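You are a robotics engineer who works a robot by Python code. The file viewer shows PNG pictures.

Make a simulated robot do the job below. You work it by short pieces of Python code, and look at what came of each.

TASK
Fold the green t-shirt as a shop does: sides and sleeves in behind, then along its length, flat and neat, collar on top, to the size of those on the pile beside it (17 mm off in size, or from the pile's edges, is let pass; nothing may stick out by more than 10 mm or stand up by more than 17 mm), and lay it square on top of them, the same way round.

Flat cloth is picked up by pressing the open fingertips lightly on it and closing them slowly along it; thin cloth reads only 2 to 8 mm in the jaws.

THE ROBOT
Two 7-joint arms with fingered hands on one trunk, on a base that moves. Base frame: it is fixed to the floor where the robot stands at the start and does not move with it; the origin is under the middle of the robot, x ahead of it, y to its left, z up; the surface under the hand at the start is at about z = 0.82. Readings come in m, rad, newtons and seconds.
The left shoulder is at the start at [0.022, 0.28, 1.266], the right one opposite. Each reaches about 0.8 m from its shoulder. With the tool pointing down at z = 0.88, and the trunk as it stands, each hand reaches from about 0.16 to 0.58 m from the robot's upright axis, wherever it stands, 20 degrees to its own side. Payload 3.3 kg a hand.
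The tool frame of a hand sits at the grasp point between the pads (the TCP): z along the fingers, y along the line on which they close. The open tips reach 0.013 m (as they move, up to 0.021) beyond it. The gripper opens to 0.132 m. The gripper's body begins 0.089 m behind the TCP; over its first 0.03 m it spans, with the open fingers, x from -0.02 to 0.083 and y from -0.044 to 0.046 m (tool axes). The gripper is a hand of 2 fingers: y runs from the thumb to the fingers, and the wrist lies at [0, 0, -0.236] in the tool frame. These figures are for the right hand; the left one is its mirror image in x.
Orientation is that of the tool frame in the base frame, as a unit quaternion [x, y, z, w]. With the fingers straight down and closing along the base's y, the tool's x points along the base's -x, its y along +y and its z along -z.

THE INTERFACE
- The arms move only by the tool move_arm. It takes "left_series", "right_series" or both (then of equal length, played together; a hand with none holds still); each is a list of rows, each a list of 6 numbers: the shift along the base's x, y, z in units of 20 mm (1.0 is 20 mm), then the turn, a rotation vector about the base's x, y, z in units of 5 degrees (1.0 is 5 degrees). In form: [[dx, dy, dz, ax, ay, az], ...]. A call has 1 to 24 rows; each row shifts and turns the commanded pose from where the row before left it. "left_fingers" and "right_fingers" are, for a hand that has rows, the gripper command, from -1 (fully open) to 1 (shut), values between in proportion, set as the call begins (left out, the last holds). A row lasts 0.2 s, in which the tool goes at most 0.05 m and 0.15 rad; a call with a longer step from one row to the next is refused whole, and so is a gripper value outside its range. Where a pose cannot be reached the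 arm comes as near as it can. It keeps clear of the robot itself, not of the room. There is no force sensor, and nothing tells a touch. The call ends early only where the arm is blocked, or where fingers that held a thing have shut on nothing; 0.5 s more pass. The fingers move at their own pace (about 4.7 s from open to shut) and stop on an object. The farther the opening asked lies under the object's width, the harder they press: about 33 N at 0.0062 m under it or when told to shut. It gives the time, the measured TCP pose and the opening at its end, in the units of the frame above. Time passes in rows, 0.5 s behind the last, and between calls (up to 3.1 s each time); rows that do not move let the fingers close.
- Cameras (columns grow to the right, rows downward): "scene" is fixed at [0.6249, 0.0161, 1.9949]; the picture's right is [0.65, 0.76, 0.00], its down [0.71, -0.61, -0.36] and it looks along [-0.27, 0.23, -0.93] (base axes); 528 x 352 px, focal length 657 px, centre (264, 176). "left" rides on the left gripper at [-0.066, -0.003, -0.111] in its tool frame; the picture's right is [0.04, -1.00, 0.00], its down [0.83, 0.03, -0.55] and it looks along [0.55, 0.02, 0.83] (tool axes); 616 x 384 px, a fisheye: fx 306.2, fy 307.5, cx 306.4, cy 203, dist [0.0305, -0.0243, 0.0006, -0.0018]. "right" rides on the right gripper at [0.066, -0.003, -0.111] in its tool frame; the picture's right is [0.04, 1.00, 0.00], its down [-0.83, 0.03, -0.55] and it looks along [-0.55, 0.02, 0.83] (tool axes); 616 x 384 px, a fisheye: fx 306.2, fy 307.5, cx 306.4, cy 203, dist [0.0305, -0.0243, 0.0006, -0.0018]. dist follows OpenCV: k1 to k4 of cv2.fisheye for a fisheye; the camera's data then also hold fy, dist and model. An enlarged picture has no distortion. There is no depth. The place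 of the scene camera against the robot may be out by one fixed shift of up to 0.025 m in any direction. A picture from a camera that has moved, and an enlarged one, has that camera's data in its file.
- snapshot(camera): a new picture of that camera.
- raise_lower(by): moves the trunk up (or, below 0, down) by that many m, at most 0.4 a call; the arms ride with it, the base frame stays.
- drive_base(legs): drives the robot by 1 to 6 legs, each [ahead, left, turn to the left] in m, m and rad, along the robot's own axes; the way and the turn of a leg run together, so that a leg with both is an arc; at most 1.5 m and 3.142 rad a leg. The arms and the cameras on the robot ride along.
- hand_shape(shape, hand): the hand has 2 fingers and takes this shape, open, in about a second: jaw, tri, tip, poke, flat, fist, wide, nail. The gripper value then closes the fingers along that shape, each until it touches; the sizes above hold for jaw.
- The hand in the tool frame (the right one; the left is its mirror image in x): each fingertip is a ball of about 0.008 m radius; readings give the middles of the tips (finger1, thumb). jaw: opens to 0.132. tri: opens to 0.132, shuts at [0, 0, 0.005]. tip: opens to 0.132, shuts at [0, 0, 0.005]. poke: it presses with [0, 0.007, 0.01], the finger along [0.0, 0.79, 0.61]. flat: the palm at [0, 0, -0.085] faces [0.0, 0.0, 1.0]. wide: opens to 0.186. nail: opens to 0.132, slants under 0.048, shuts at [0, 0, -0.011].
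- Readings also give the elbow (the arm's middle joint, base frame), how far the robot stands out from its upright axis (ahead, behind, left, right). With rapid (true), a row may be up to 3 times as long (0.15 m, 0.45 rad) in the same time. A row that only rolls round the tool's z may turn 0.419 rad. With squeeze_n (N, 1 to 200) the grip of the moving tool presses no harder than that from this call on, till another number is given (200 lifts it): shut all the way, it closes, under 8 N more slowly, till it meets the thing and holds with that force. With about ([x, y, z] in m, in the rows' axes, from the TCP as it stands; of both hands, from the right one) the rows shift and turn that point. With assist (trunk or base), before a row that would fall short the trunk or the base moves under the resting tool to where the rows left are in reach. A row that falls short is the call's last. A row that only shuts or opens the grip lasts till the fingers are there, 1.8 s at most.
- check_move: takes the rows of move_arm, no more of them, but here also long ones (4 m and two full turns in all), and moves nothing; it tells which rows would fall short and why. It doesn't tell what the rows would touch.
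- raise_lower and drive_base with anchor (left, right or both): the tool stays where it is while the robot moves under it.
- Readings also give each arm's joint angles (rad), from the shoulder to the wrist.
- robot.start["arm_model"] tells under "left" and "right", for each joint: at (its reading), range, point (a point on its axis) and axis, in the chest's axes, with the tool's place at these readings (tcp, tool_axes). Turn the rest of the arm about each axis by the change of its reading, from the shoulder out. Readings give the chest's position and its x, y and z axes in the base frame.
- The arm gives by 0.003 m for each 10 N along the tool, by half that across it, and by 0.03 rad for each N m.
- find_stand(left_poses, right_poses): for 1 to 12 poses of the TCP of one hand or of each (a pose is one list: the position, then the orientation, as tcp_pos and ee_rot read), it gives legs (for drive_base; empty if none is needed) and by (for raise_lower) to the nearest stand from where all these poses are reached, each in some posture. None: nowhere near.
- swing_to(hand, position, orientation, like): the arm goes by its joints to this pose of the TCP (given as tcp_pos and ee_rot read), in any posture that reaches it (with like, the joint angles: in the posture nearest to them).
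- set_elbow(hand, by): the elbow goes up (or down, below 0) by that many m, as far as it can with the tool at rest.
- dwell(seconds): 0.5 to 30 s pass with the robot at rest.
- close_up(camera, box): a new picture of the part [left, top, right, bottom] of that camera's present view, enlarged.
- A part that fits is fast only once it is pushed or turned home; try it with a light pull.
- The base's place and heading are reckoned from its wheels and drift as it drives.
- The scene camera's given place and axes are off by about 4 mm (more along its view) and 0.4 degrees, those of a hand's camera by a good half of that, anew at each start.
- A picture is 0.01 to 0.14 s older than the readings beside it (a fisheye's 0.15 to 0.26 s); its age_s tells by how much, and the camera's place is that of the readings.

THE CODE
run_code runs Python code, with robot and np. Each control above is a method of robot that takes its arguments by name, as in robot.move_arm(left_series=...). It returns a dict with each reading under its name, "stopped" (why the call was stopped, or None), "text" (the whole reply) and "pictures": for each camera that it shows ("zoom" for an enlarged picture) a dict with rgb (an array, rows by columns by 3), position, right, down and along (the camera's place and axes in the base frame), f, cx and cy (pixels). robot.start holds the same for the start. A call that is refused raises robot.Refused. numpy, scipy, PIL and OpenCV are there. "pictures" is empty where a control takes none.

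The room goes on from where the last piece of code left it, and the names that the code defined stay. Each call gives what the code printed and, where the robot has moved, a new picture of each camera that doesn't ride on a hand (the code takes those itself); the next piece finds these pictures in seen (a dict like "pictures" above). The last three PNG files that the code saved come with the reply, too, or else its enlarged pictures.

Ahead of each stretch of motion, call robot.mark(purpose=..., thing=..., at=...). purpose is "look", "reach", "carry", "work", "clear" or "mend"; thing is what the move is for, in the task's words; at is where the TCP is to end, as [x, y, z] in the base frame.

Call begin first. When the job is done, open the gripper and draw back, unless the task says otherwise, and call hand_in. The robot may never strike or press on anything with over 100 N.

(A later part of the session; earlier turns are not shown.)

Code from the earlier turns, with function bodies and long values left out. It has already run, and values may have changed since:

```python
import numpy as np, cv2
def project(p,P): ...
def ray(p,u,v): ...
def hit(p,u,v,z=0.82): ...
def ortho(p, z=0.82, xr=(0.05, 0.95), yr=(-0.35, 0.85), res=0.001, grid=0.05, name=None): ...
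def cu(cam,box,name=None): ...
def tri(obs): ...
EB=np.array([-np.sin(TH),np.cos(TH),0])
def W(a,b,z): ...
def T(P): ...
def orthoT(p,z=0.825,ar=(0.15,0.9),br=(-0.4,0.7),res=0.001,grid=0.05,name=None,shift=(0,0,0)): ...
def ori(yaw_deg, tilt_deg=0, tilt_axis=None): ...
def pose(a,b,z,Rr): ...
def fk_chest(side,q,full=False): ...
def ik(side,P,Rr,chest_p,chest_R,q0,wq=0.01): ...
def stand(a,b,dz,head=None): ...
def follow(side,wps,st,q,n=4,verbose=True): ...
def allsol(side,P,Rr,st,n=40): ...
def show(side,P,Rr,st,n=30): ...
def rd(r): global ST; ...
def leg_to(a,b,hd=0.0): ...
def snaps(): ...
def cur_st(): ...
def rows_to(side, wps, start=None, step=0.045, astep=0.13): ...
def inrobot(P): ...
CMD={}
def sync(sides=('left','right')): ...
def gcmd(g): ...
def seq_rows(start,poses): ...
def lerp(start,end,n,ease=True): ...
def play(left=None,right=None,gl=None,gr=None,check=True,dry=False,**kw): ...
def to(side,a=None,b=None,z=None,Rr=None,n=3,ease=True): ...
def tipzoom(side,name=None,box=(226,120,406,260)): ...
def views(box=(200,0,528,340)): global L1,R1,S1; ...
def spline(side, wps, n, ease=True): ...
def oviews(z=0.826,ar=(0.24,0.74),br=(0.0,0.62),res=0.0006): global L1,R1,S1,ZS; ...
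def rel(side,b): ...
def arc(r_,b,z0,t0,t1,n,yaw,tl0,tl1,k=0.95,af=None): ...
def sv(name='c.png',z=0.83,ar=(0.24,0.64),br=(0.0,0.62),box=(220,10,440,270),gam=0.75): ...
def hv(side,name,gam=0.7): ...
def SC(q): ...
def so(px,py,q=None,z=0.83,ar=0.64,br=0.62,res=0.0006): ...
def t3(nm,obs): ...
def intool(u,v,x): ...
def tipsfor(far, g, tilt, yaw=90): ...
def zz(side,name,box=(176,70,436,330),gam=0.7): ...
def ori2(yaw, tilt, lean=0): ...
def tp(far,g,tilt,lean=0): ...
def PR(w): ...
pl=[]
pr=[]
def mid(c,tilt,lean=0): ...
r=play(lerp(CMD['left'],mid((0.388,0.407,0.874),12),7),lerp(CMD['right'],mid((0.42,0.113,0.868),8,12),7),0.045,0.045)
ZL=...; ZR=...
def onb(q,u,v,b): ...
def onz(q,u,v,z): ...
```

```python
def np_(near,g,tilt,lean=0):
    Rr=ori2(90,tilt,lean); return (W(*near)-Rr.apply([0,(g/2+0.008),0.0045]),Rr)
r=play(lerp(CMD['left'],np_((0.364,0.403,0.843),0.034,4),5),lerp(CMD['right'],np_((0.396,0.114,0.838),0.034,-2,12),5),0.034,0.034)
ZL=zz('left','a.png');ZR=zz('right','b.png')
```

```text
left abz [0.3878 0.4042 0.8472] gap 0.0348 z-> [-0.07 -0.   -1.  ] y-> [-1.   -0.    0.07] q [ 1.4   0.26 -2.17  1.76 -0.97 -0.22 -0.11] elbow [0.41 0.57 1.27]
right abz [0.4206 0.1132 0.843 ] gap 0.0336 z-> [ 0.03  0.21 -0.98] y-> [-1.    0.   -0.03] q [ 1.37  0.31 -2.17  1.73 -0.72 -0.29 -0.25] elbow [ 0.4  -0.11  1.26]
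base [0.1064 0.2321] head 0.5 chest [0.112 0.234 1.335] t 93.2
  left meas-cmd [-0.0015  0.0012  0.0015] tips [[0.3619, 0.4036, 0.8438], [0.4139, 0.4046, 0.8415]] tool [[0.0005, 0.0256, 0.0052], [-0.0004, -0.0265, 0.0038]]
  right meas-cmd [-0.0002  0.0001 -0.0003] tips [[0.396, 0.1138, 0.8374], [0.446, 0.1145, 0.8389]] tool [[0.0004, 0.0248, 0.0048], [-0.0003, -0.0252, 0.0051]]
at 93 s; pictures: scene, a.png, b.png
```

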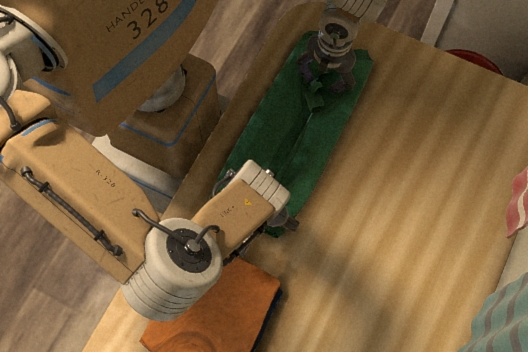

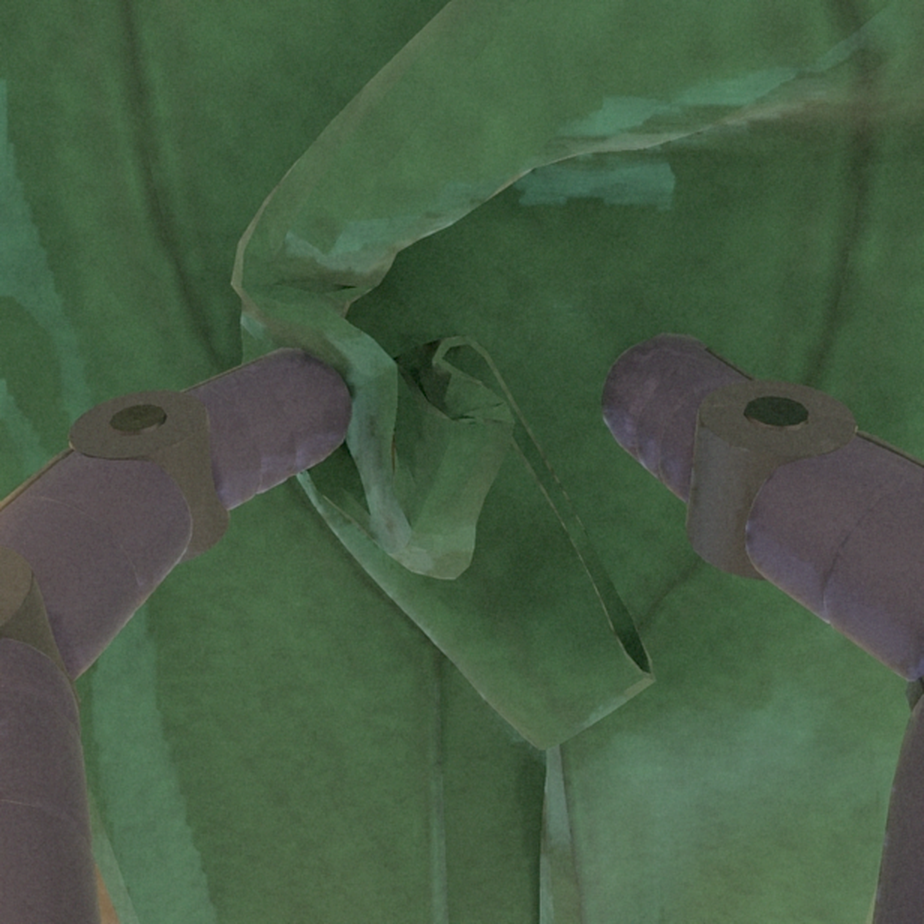

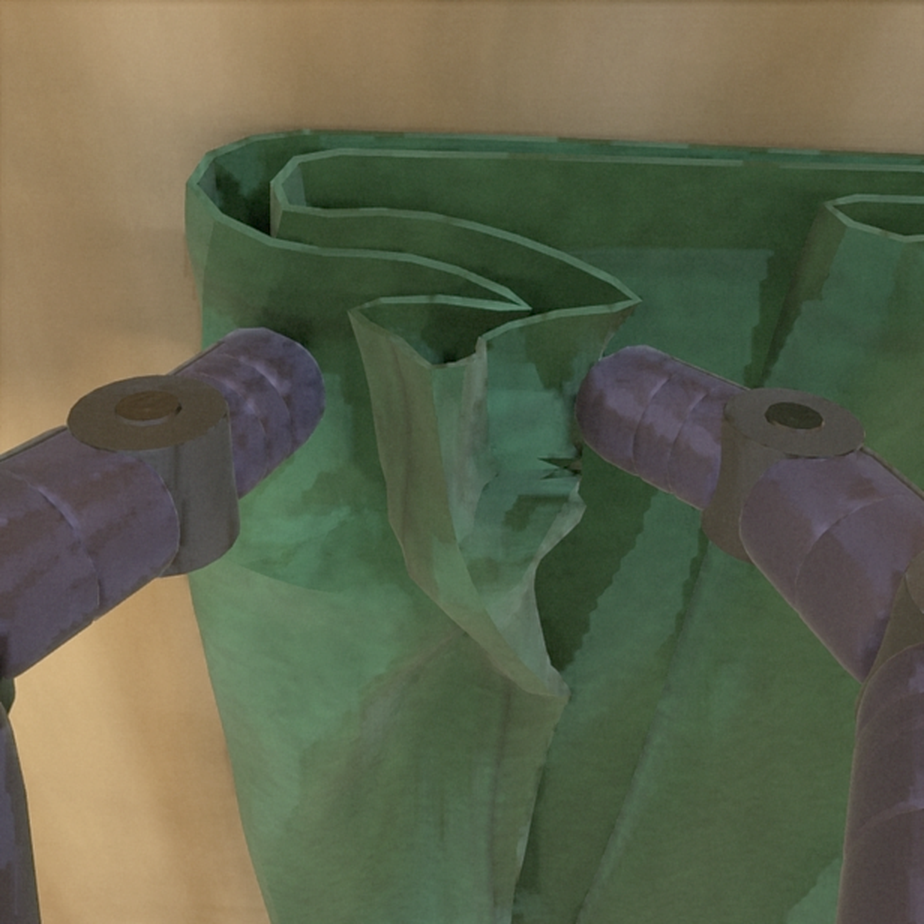

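```python
pl=[];pr=[]
for k in range(1,9):
    s=min(1,k/6); g=0.034+(0.004-0.034)*s; u=min(1,k/3)
    pl.append(np_((0.365+0.002*s,0.403,0.843-0.003*u),g,4-4*u))
    pr.append(np_((0.396+0.006*s,0.114,0.838-0.003*u),g,-2,12))
r=play(pl,pr,0.0,0.0)
ZL=zz('left','a.png');ZR=zz('right','b.png')
```

```text
left abz [0.3757 0.4038 0.8447] gap 0.0 z-> [ 0. -0. -1.] y-> [-1.  0. -0.] q [ 1.38  0.26 -2.18  1.86 -0.97 -0.37 -0.03] elbow [0.4  0.57 1.26]
right abz [0.4116 0.1139 0.8399] gap 0.0 z-> [ 0.03  0.21 -0.98] y-> [-1.    0.   -0.03] q [ 1.35  0.32 -2.17  1.75 -0.72 -0.31 -0.24] elbow [ 0.4  -0.11  1.26]
base [0.1064 0.2321] head 0.5 chest [0.112 0.233 1.335] t 95.9
  left meas-cmd [-0.0013  0.0008  0.0002] tips [[0.3692, 0.404, 0.8385], [0.385, 0.4042, 0.8392]] tool [[-0.0002, 0.0066, 0.0062], [-0.0004, -0.0092, 0.0055]]
  right meas-cmd [-0.0002  0.0009  0.0002] tips [[0.4038, 0.1152, 0.8343], [0.4181, 0.1149, 0.8334]] tool [[-0.0001, 0.008, 0.0055], [0.0004, -0.0063, 0.0068]]
at 96 s; pictures: scene, a.png, b.png
```

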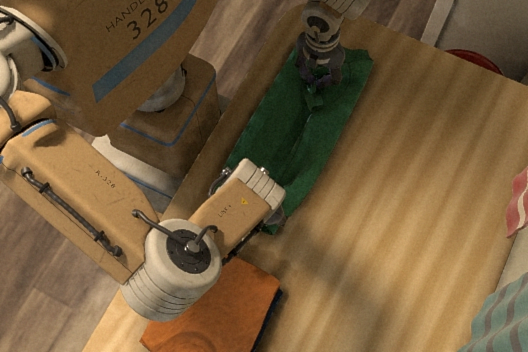

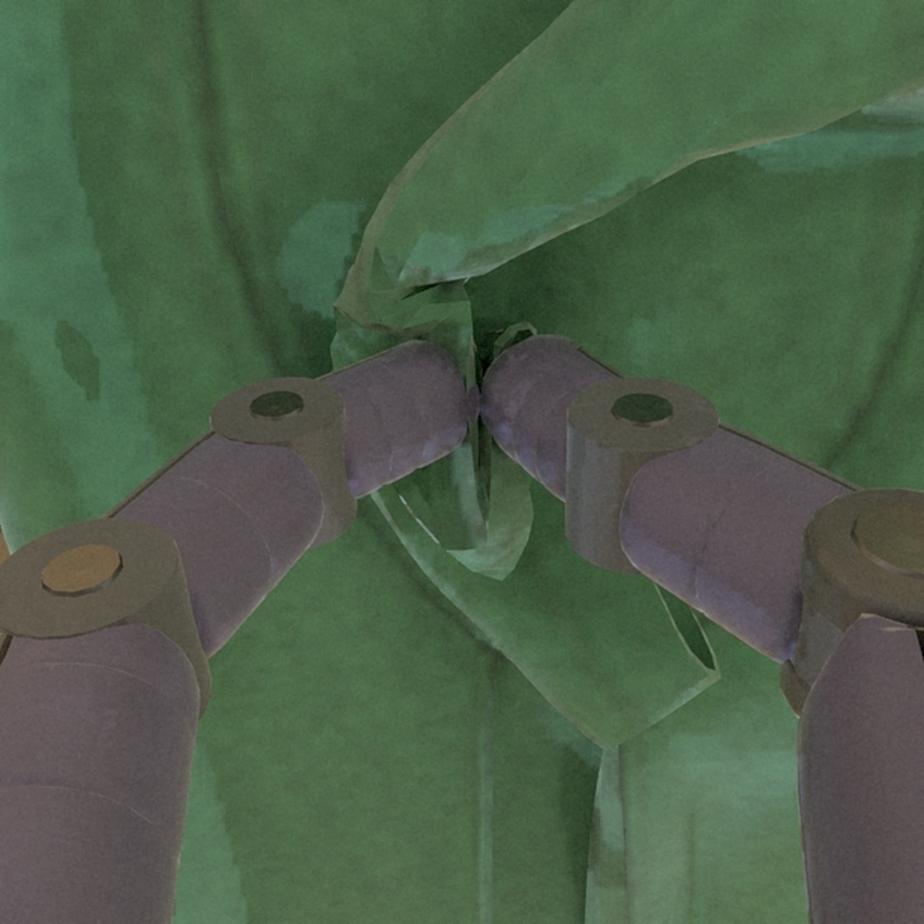

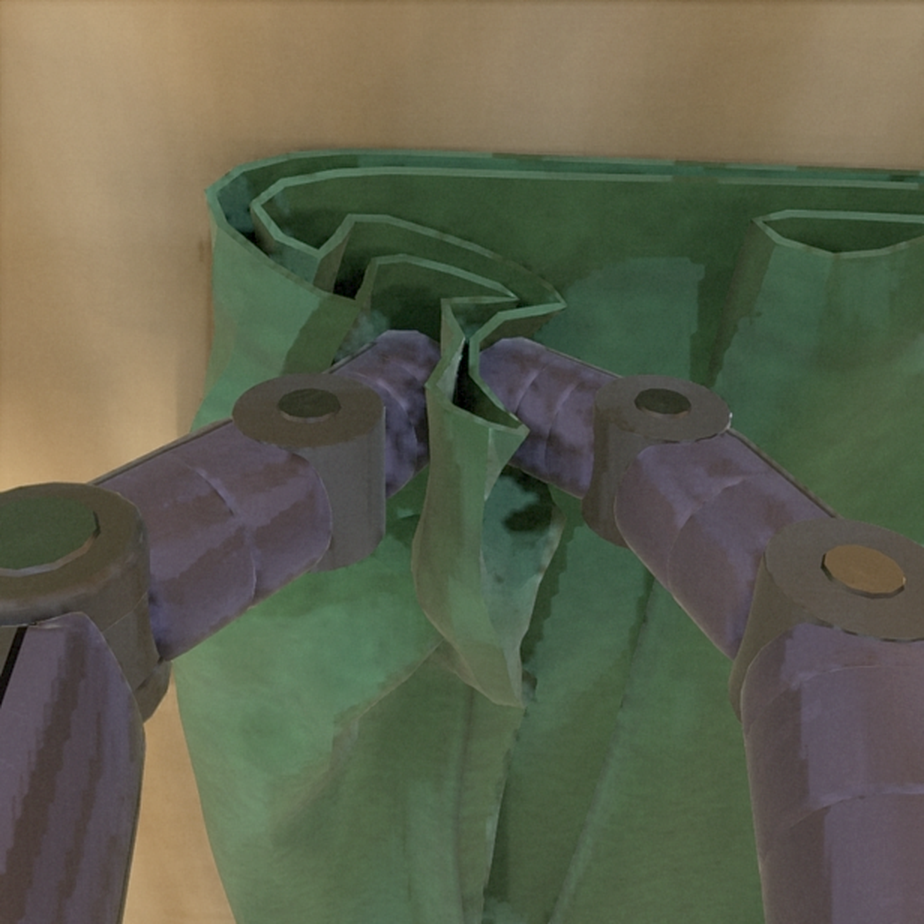

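```python
r=play(to('left',a=0.385,z=0.875,n=5),to('right',a=0.42,z=0.868,n=5))
ZL=zz('left','a.png');ZR=zz('right','b.png')
```

```text
left abz [0.3838 0.4039 0.8754] gap 0.0 z-> [ 0. -0. -1.] y-> [-1.  0. -0.] q [ 1.45  0.28 -2.14  1.93 -1.03 -0.32  0.02] elbow [0.41 0.57 1.29]
right abz [0.4198 0.1147 0.8678] gap 0.0 z-> [ 0.03  0.21 -0.98] y-> [-1.    0.   -0.03] q [ 1.43  0.33 -2.15  1.81 -0.77 -0.28 -0.19] elbow [ 0.41 -0.12  1.28]
base [0.1064 0.2321] head 0.5 chest [0.112 0.234 1.335] t 97.3
  left meas-cmd [-0.0012  0.0009  0.0004] tips [[0.3772, 0.4041, 0.8692], [0.393, 0.4043, 0.8699]] tool [[-0.0002, 0.0066, 0.0062], [-0.0004, -0.0092, 0.0055]]
  right meas-cmd [-0.0002  0.0016 -0.0002] tips [[0.412, 0.1159, 0.8622], [0.4263, 0.1157, 0.8613]] tool [[-0.0001, 0.008, 0.0055], [0.0004, -0.0063, 0.0068]]
at 98 s; pictures: scene, a.png, b.png
```

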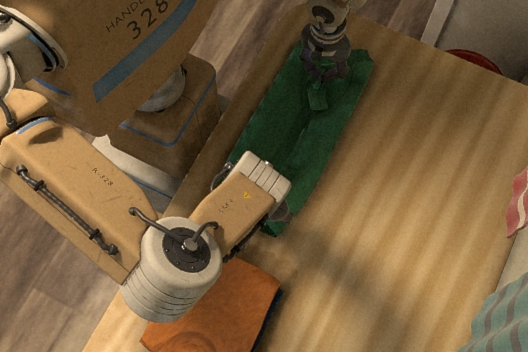

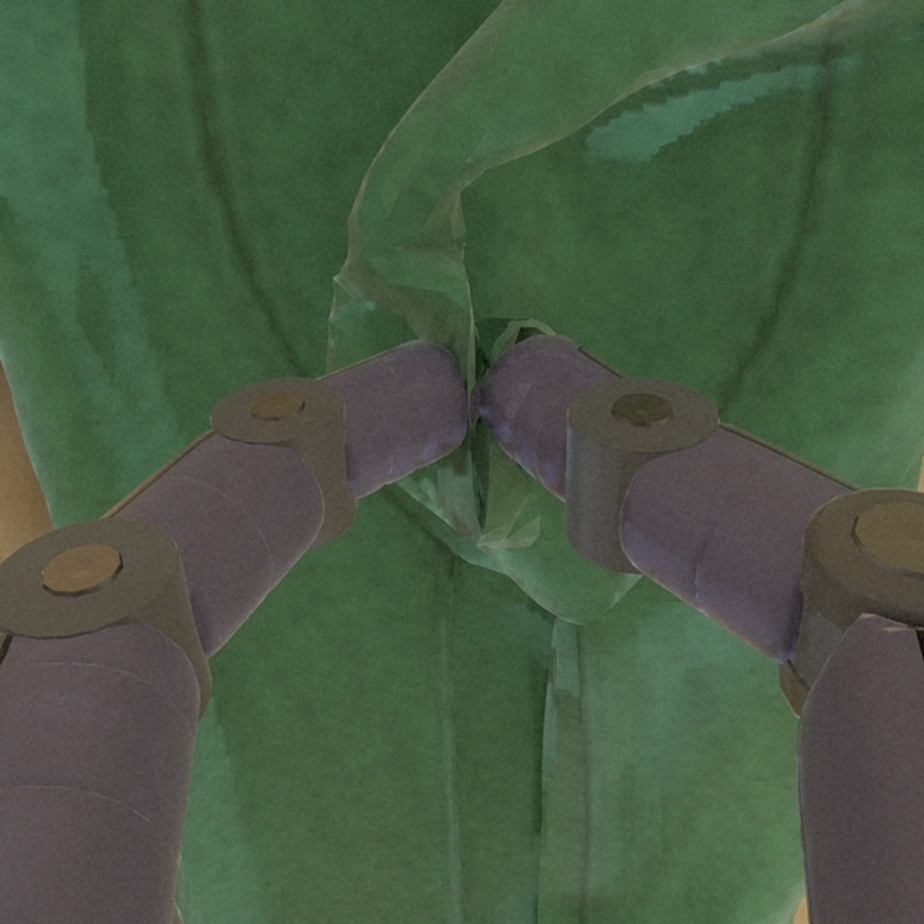

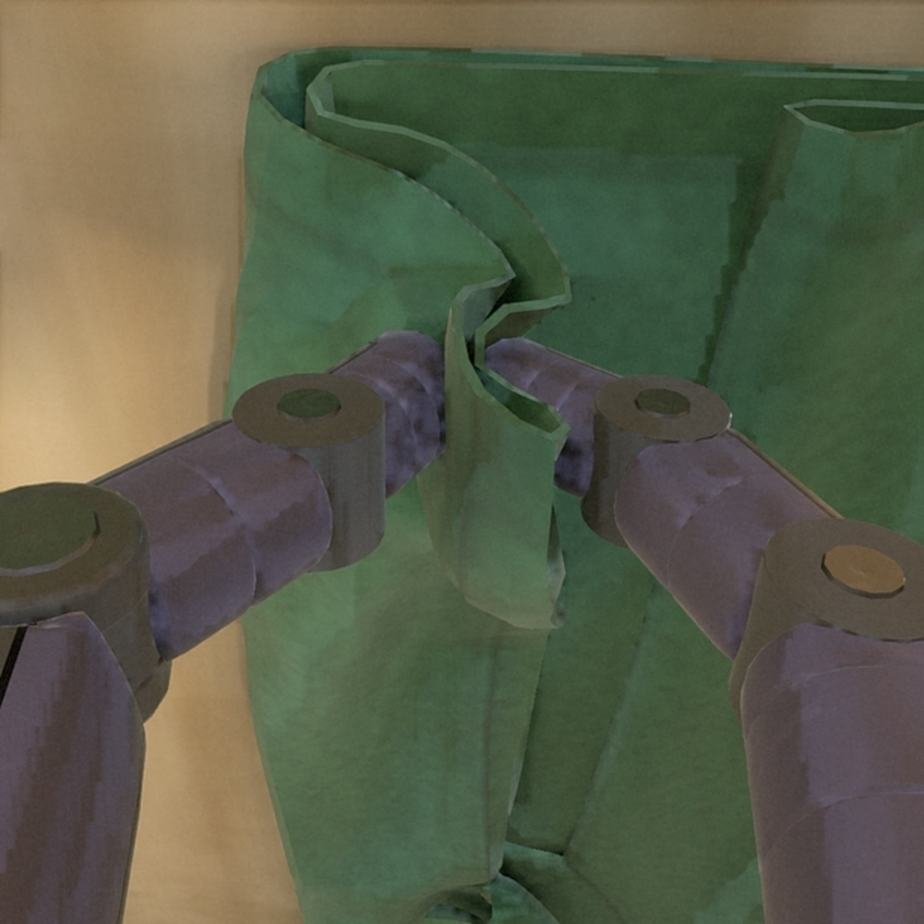

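```python
robot.mark(purpose='mend',thing='green t-shirt, second side fold',at=list(W(0.50,0.417,0.94)))
pl=spline('left',[(0.43,0.412,0.925,ori2(90,3)),(0.497,0.417,0.942,ori2(90,8))],10)
pr=spline('right',[(0.455,0.107,0.884,ori2(90,3,12)),(0.494,0.103,0.877,ori2(90,8,12))],10)
r=play(pl,pr)
if r:
    L1=hv('left','a.png');R1=hv('right','b.png'); ZS=sv()
```

```text
left abz [0.4964 0.4181 0.9426] gap 0.0 z-> [-0.14 -0.   -0.99] y-> [-0.99  0.    0.14] q [ 1.63  0.24 -2.08  1.42 -1.13  0.25 -0.39] elbow [0.41 0.56 1.34]
right abz [0.4942 0.105  0.8766] gap 0.0 z-> [-0.13  0.21 -0.97] y-> [-0.99 -0.    0.13] q [ 1.46  0.22 -2.13  1.3  -0.84  0.24 -0.41] elbow [ 0.41 -0.09  1.29]
base [0.1064 0.2321] head 0.5 chest [0.113 0.234 1.335] t 100.0
  left meas-cmd [-0.0006  0.0011  0.0006] tips [[0.489, 0.4183, 0.9374], [0.5047, 0.4185, 0.9359]] tool [[-0.0002, 0.0066, 0.0062], [-0.0004, -0.0092, 0.0055]]
  right meas-cmd [ 0.0002  0.002  -0.0004] tips [[0.4856, 0.1063, 0.8724], [0.4996, 0.1061, 0.8691]] tool [[-0.0001, 0.008, 0.0055], [0.0004, -0.0063, 0.0068]]
at 100 s; pictures: scene, a.png, b.png, c.png
```

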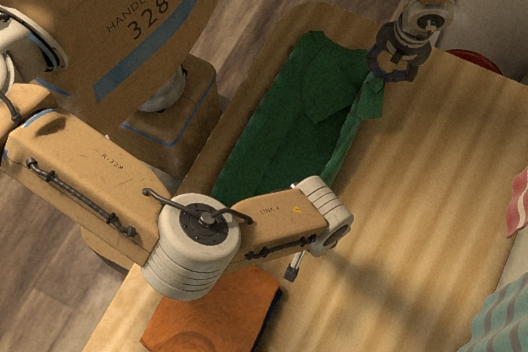

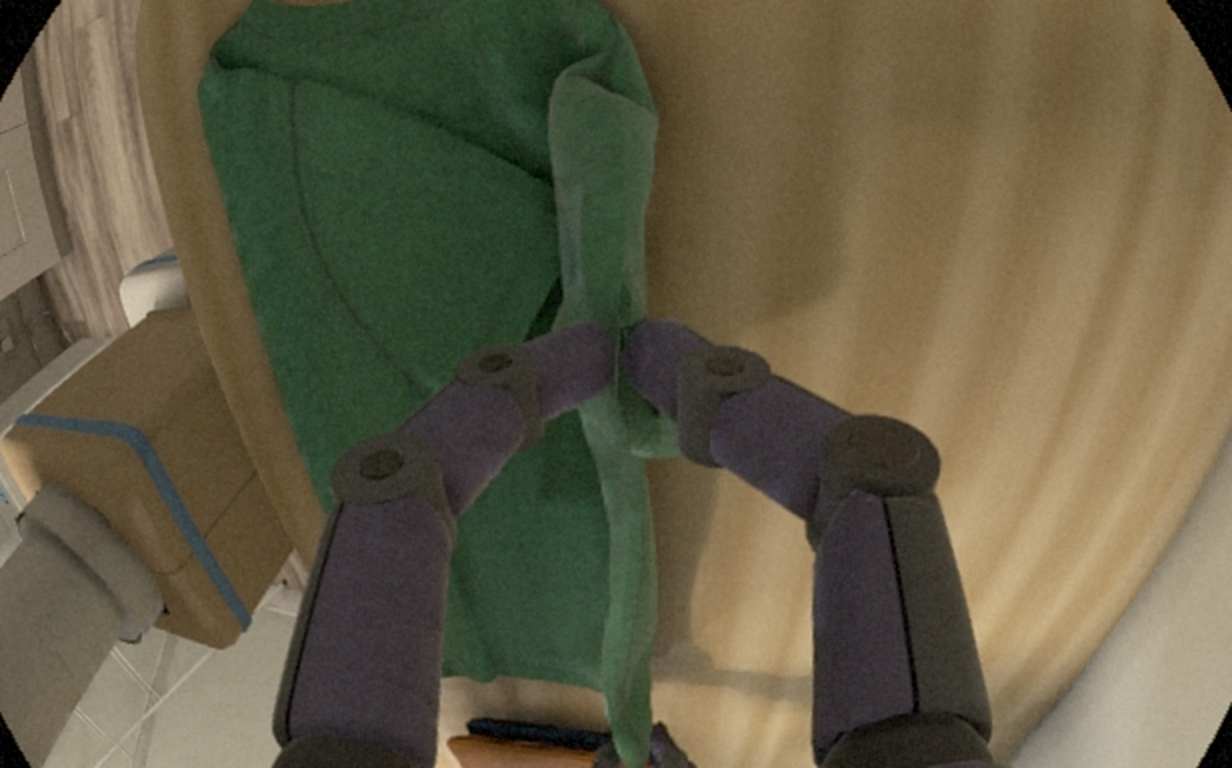

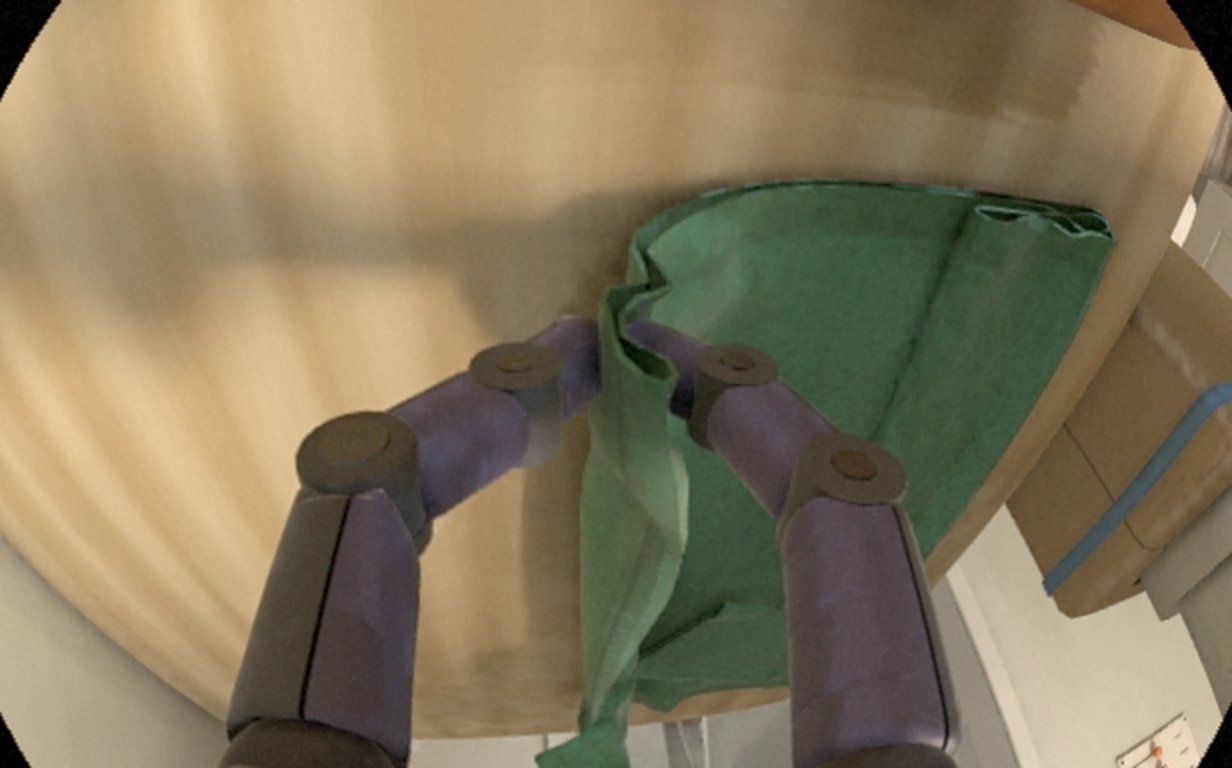

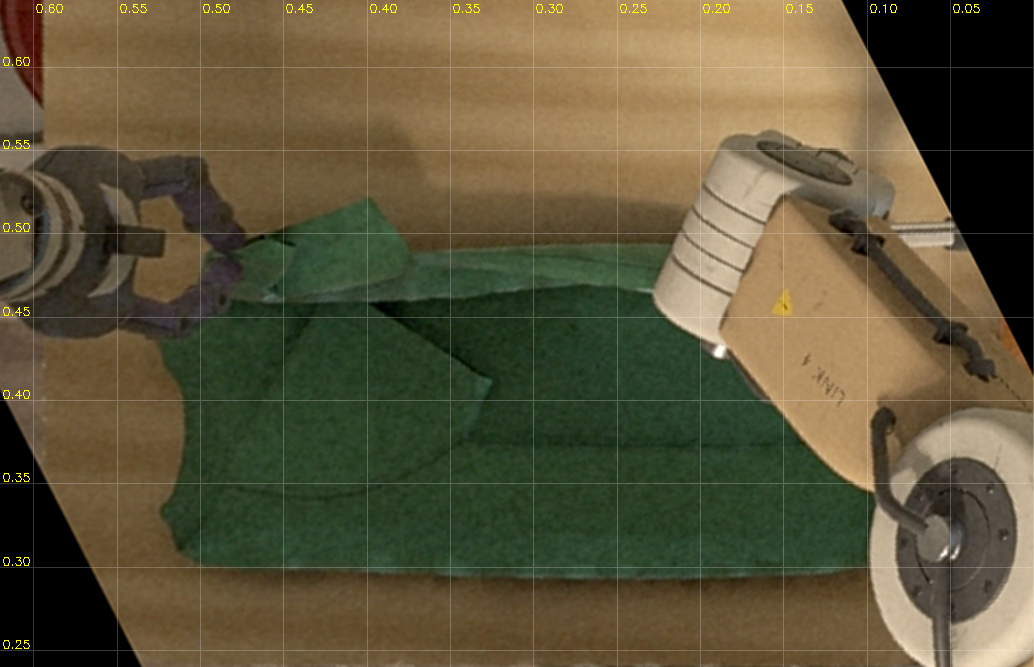

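```python
robot.mark(purpose='work',thing='green t-shirt, fold second side and sleeve in',at=list(W(0.383,0.417,0.86)))
pl=spline('left',[(0.462,0.417,0.926,ori2(90,-4)),(0.42,0.417,0.893,ori2(90,-14)),(0.385,0.417,0.864,ori2(90,-20))],11)
pr=spline('right',[(0.474,0.103,0.873,ori2(90,-4,12)),(0.454,0.102,0.864,ori2(90,-16,12)),(0.44,0.102,0.855,ori2(90,-26,12))],11)
r=play(pl,pr)
if r:
    L1=hv('left','a.png');R1=hv('right','b.png'); ZS=sv()
```

```text
left abz [0.3838 0.4178 0.8641] gap 0.0 z-> [ 0.34 -0.   -0.94] y-> [-0.94  0.   -0.34] q [ 1.32  0.25 -2.23  2.1  -1.15 -0.91  0.29] elbow [0.4  0.56 1.25]
right abz [0.4394 0.1032 0.8551] gap 0.0 z-> [ 0.43  0.21 -0.88] y-> [-0.9  -0.   -0.44] q [ 1.24  0.43 -2.17  1.96 -0.51 -0.93 -0.48] elbow [ 0.38 -0.15  1.23]
base [0.1064 0.2321] head 0.5 chest [0.111 0.233 1.335] t 102.8
  left meas-cmd [-0.0012  0.0008  0.0001] tips [[0.3797, 0.418, 0.856], [0.3944, 0.4182, 0.8621]] tool [[-0.0002, 0.0066, 0.0062], [-0.0004, -0.0092, 0.0055]]
  right meas-cmd [-0.0006  0.0012  0.0001] tips [[0.4345, 0.1044, 0.8468], [0.4442, 0.1037, 0.8525]] tool [[-0.0001, 0.008, 0.0055], [0.0004, -0.0032, 0.0045]]
at 103 s; pictures: scene, a.png, b.png, c.png
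```

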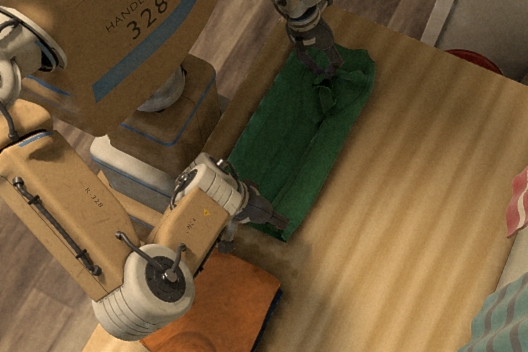

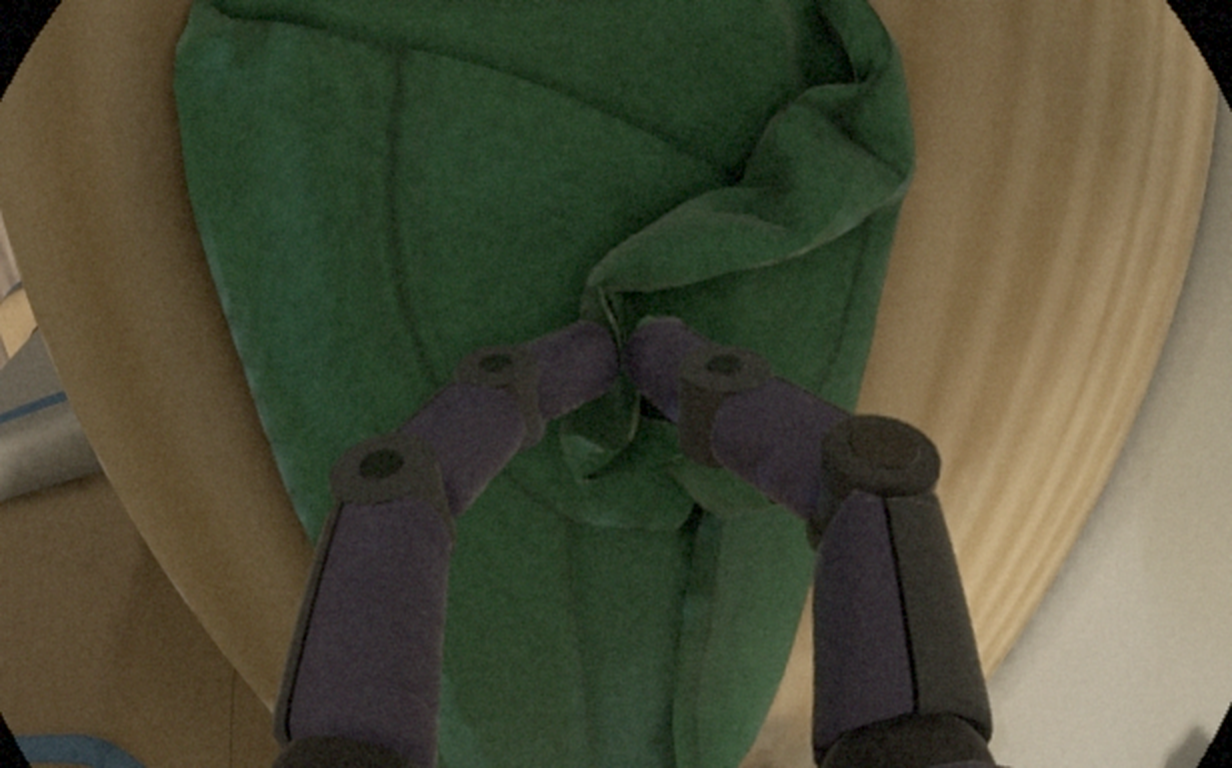

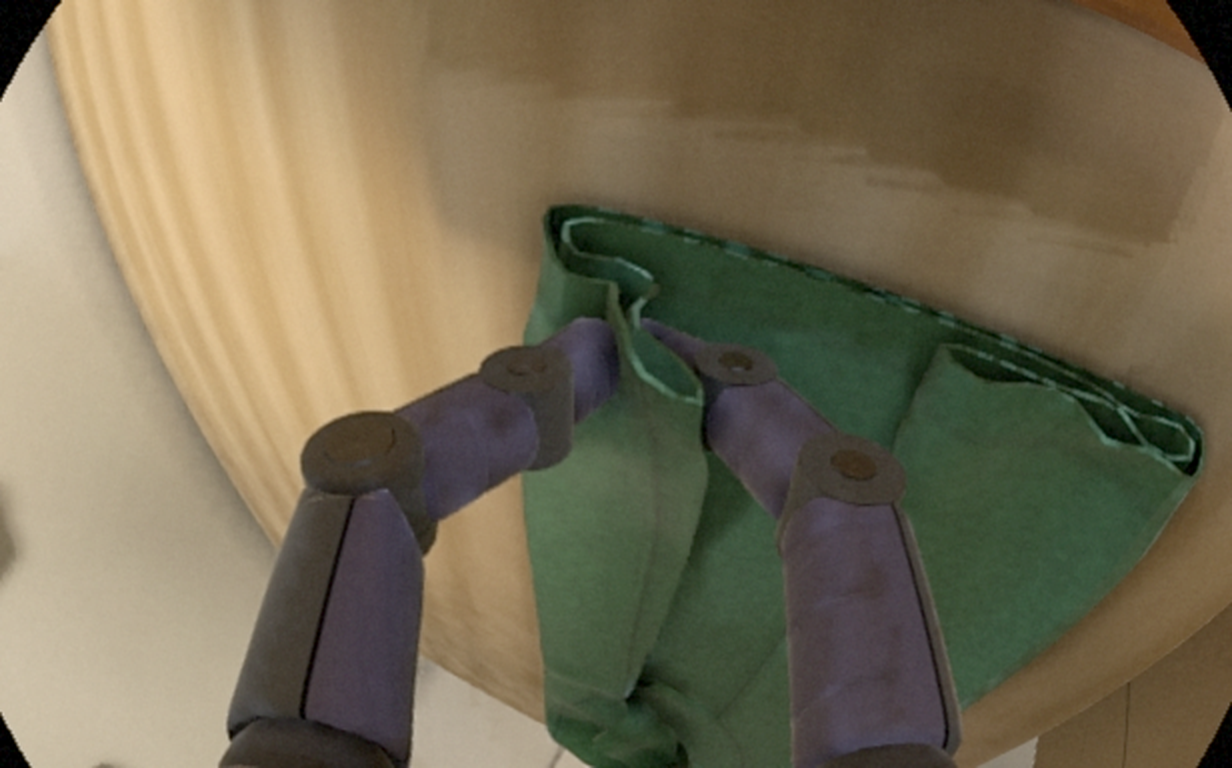

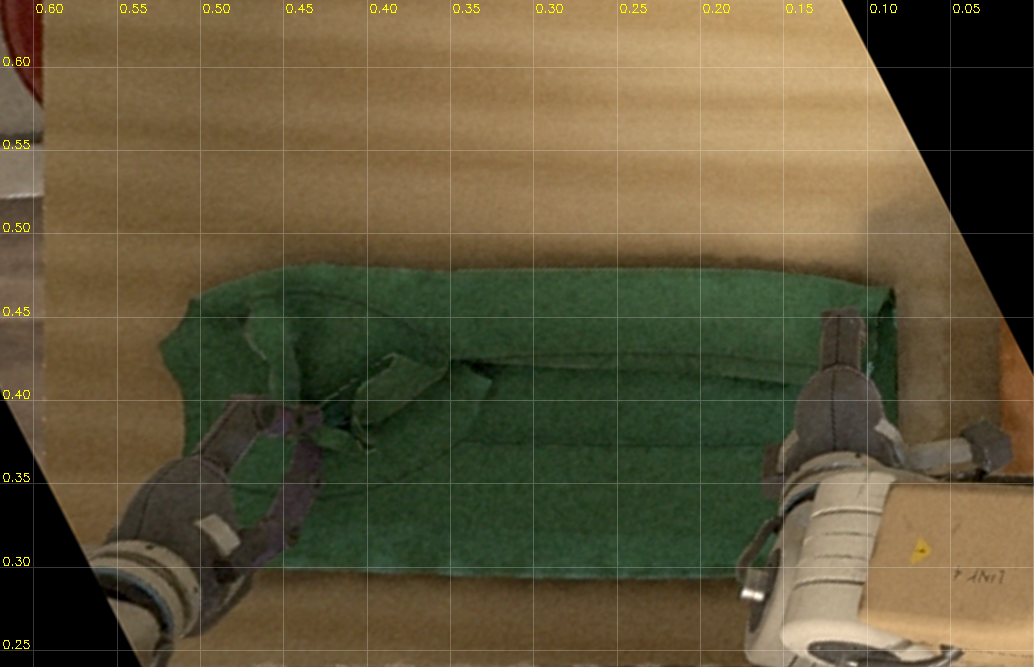

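```python
pl=spline('left',[(0.372,0.415,0.86,ori2(90,-19)),(0.358,0.413,0.856,ori2(90,-16))],5)
pr=to('right',a=0.439,b=0.10,z=0.85,Rr=ori2(90,-20,12),n=5)
r=play(pl,pr)
if r:
    L1=hv('left','a.png');ZL=zz('left','b.png'); ZS=sv()
```

```text
left abz [0.357  0.4138 0.8565] gap 0.0 z-> [ 0.28 -0.   -0.96] y-> [-0.96  0.   -0.28] q [ 1.29  0.22 -2.22  2.12 -1.18 -0.87  0.33] elbow [0.4  0.56 1.24]
right abz [0.4395 0.1009 0.85  ] gap 0.0 z-> [ 0.34  0.21 -0.92] y-> [-0.94 -0.   -0.35] q [ 1.26  0.43 -2.13  1.91 -0.62 -0.78 -0.41] elbow [ 0.38 -0.15  1.24]
base [0.1064 0.2321] head 0.5 chest [0.111 0.233 1.335] t 104.5
  left meas-cmd [-0.001   0.0008  0.0005] tips [[0.3524, 0.414, 0.8487], [0.3674, 0.4142, 0.8537]] tool [[-0.0002, 0.0066, 0.0062], [-0.0004, -0.0092, 0.0055]]
  right meas-cmd [0.0005 0.0009 0.    ] tips [[0.4338, 0.1021, 0.8422], [0.444, 0.1014, 0.8469]] tool [[-0.0001, 0.008, 0.0055], [0.0004, -0.0032, 0.0045]]
at 105 s; pictures: scene, a.png, b.png, c.png
```

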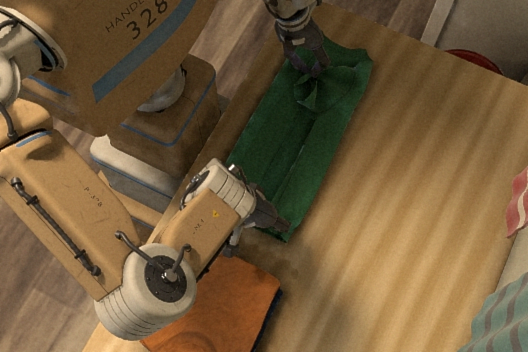

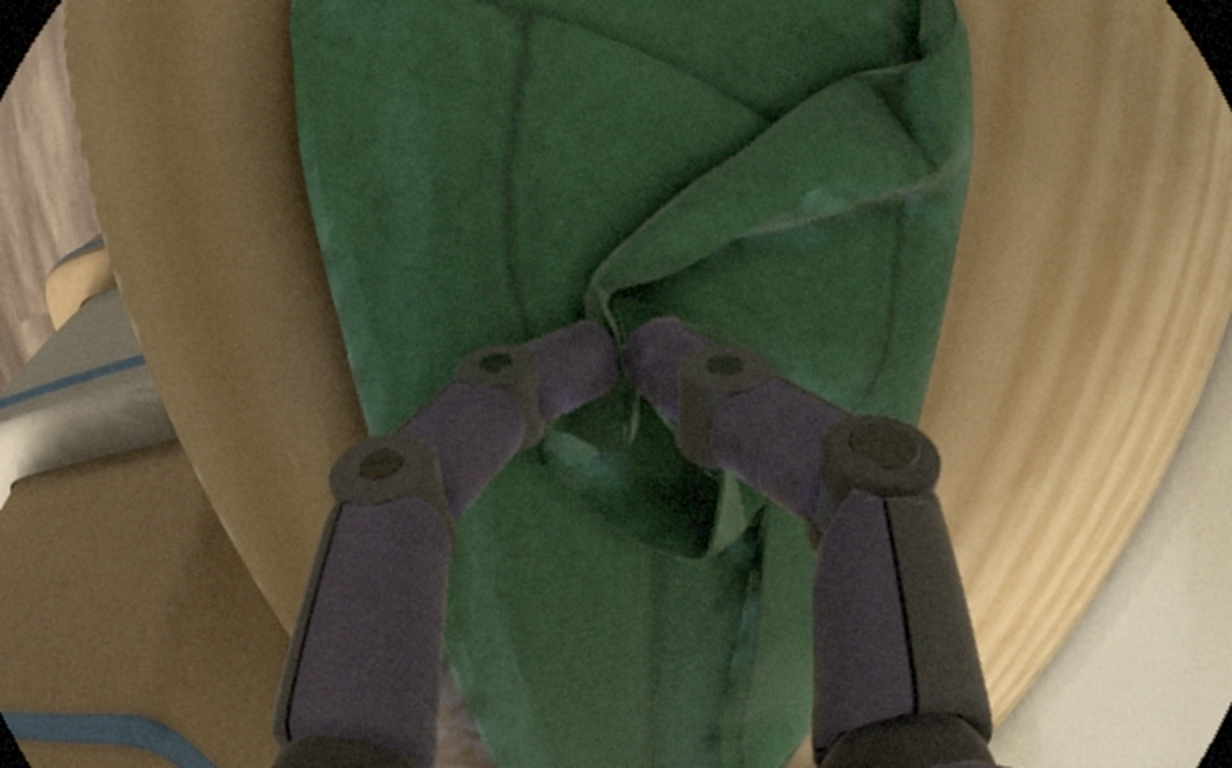

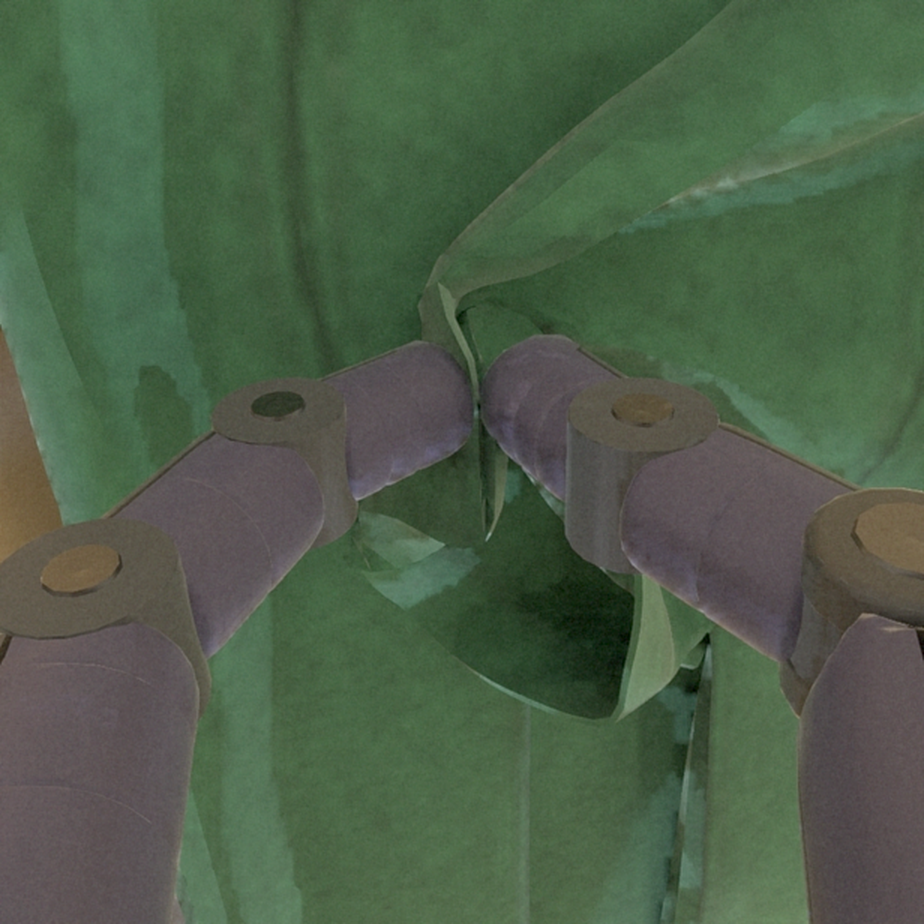

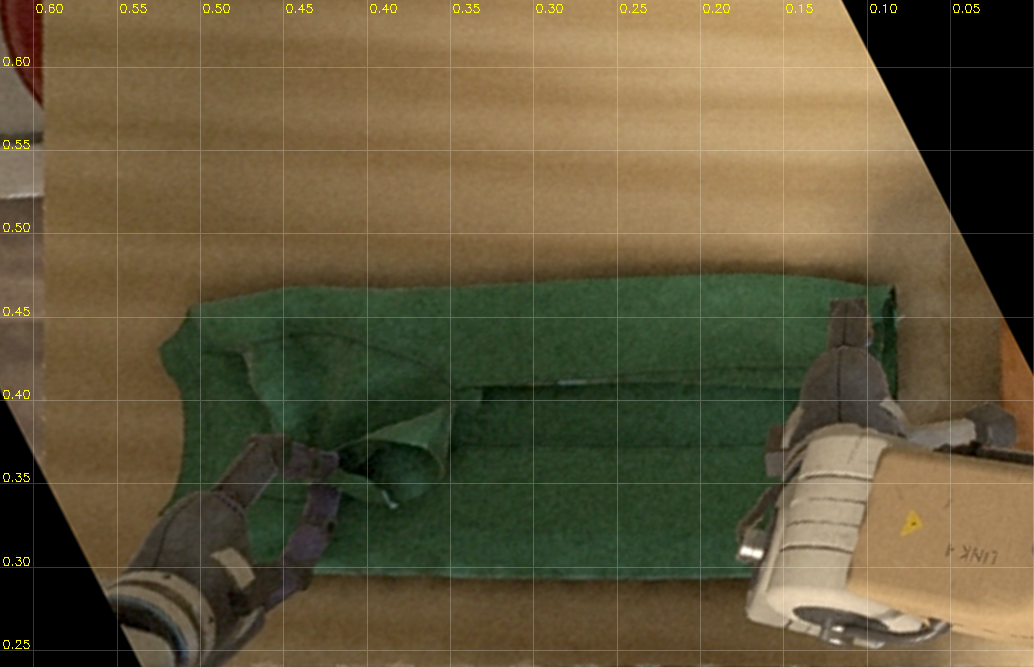

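```python
r=play(to('left',a=0.371,z=0.85,Rr=ori2(90,-12),n=3),None)
robot.mark(purpose='work',thing='green t-shirt, smooth the second side flat',at=list(W(0.32,0.413,0.87)))
def brush(path,b,lean,g1):
    out=[]
    for k,(a,z,t) in enumerate(path):
        g=min(g1,0.0056*max(0,k+0.3)); out.append(PR(tp((a,b,z),g,t,lean)))
    return out
pl=brush([(0.380,0.847,-11),(0.380,0.847,-9),(0.379,0.846,-6),(0.377,0.845,-3),(0.373,0.844,0),(0.366,0.843,2),(0.357,0.843,3),(0.348,0.843,3),(0.340,0.844,3),(0.334,0.849,3),(0.332,0.862,2),(0.338,0.882,1),(0.35,0.90,0)],0.413,0,0.034)
pr=brush([(0.447,0.847,-18),(0.447,0.846,-14),(0.446,0.845,-10),(0.444,0.844,-6),(0.441,0.843,-2),(0.436,0.842,1),(0.429,0.841,3),(0.421,0.840,3),(0.413,0.841,3),(0.407,0.847,3),(0.404,0.861,2),(0.404,0.881,1),(0.406,0.90,0)],0.101,12,0.034)
r=play(pl,pr,0.034,0.034)
if r:
    L1=hv('left','a.png');R1=hv('right','b.png'); ZS=sv()
```

```text
left abz [0.3699 0.4141 0.8506] gap 0.0 z-> [ 0.21 -0.   -0.98] y-> [-0.98  0.   -0.21] q [ 1.31  0.29 -2.18  2.04 -1.07 -0.74  0.12] elbow [0.4  0.58 1.24]
right abz [0.4391 0.1011 0.8499] gap 0.0 z-> [ 0.34  0.21 -0.92] y-> [-0.94 -0.   -0.35] q [ 1.26  0.43 -2.13  1.92 -0.62 -0.78 -0.41] elbow [ 0.38 -0.15  1.24]
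base [0.1064 0.2321] head 0.5 chest [0.111 0.234 1.335] t 105.5
  left meas-cmd [-0.0011  0.0011  0.0006] tips [[0.3647, 0.4143, 0.8432], [0.38, 0.4145, 0.8471]] tool [[-0.0002, 0.0066, 0.0062], [-0.0004, -0.0092, 0.0055]]
left abz [0.3235 0.4141 0.9049] gap 0.035 z-> [-0. -0. -1.] y-> [-1. -0.  0.] q [ 1.45  0.3  -2.1   2.23 -1.18 -0.43  0.3 ] elbow [0.41 0.58 1.29]
right abz [0.3809 0.1016 0.9041] gap 0.0324 z-> [ 0.    0.21 -0.98] y-> [-1.  0. -0.] q [ 1.42  0.44 -2.    2.04 -0.96 -0.34 -0.08] elbow [ 0.4  -0.15  1.28]
base [0.1064 0.2321] head 0.5 chest [0.111 0.233 1.335] t 108.7
  left meas-cmd [-0.0015  0.0011  0.0004] tips [[0.2985, 0.4136, 0.8998], [0.3496, 0.4138, 0.9002]] tool [[0.0005, 0.025, 0.0051], [0.0003, -0.0261, 0.0047]]
  right meas-cmd [-0.0001  0.0015 -0.0003] tips [[0.355, 0.1032, 0.8982], [0.4066, 0.1023, 0.8997]] tool [[-0.0003, 0.0259, 0.0061], [0.0001, -0.0257, 0.0045]]
at 109 s; pictures: scene, a.png, b.png, c.png
```

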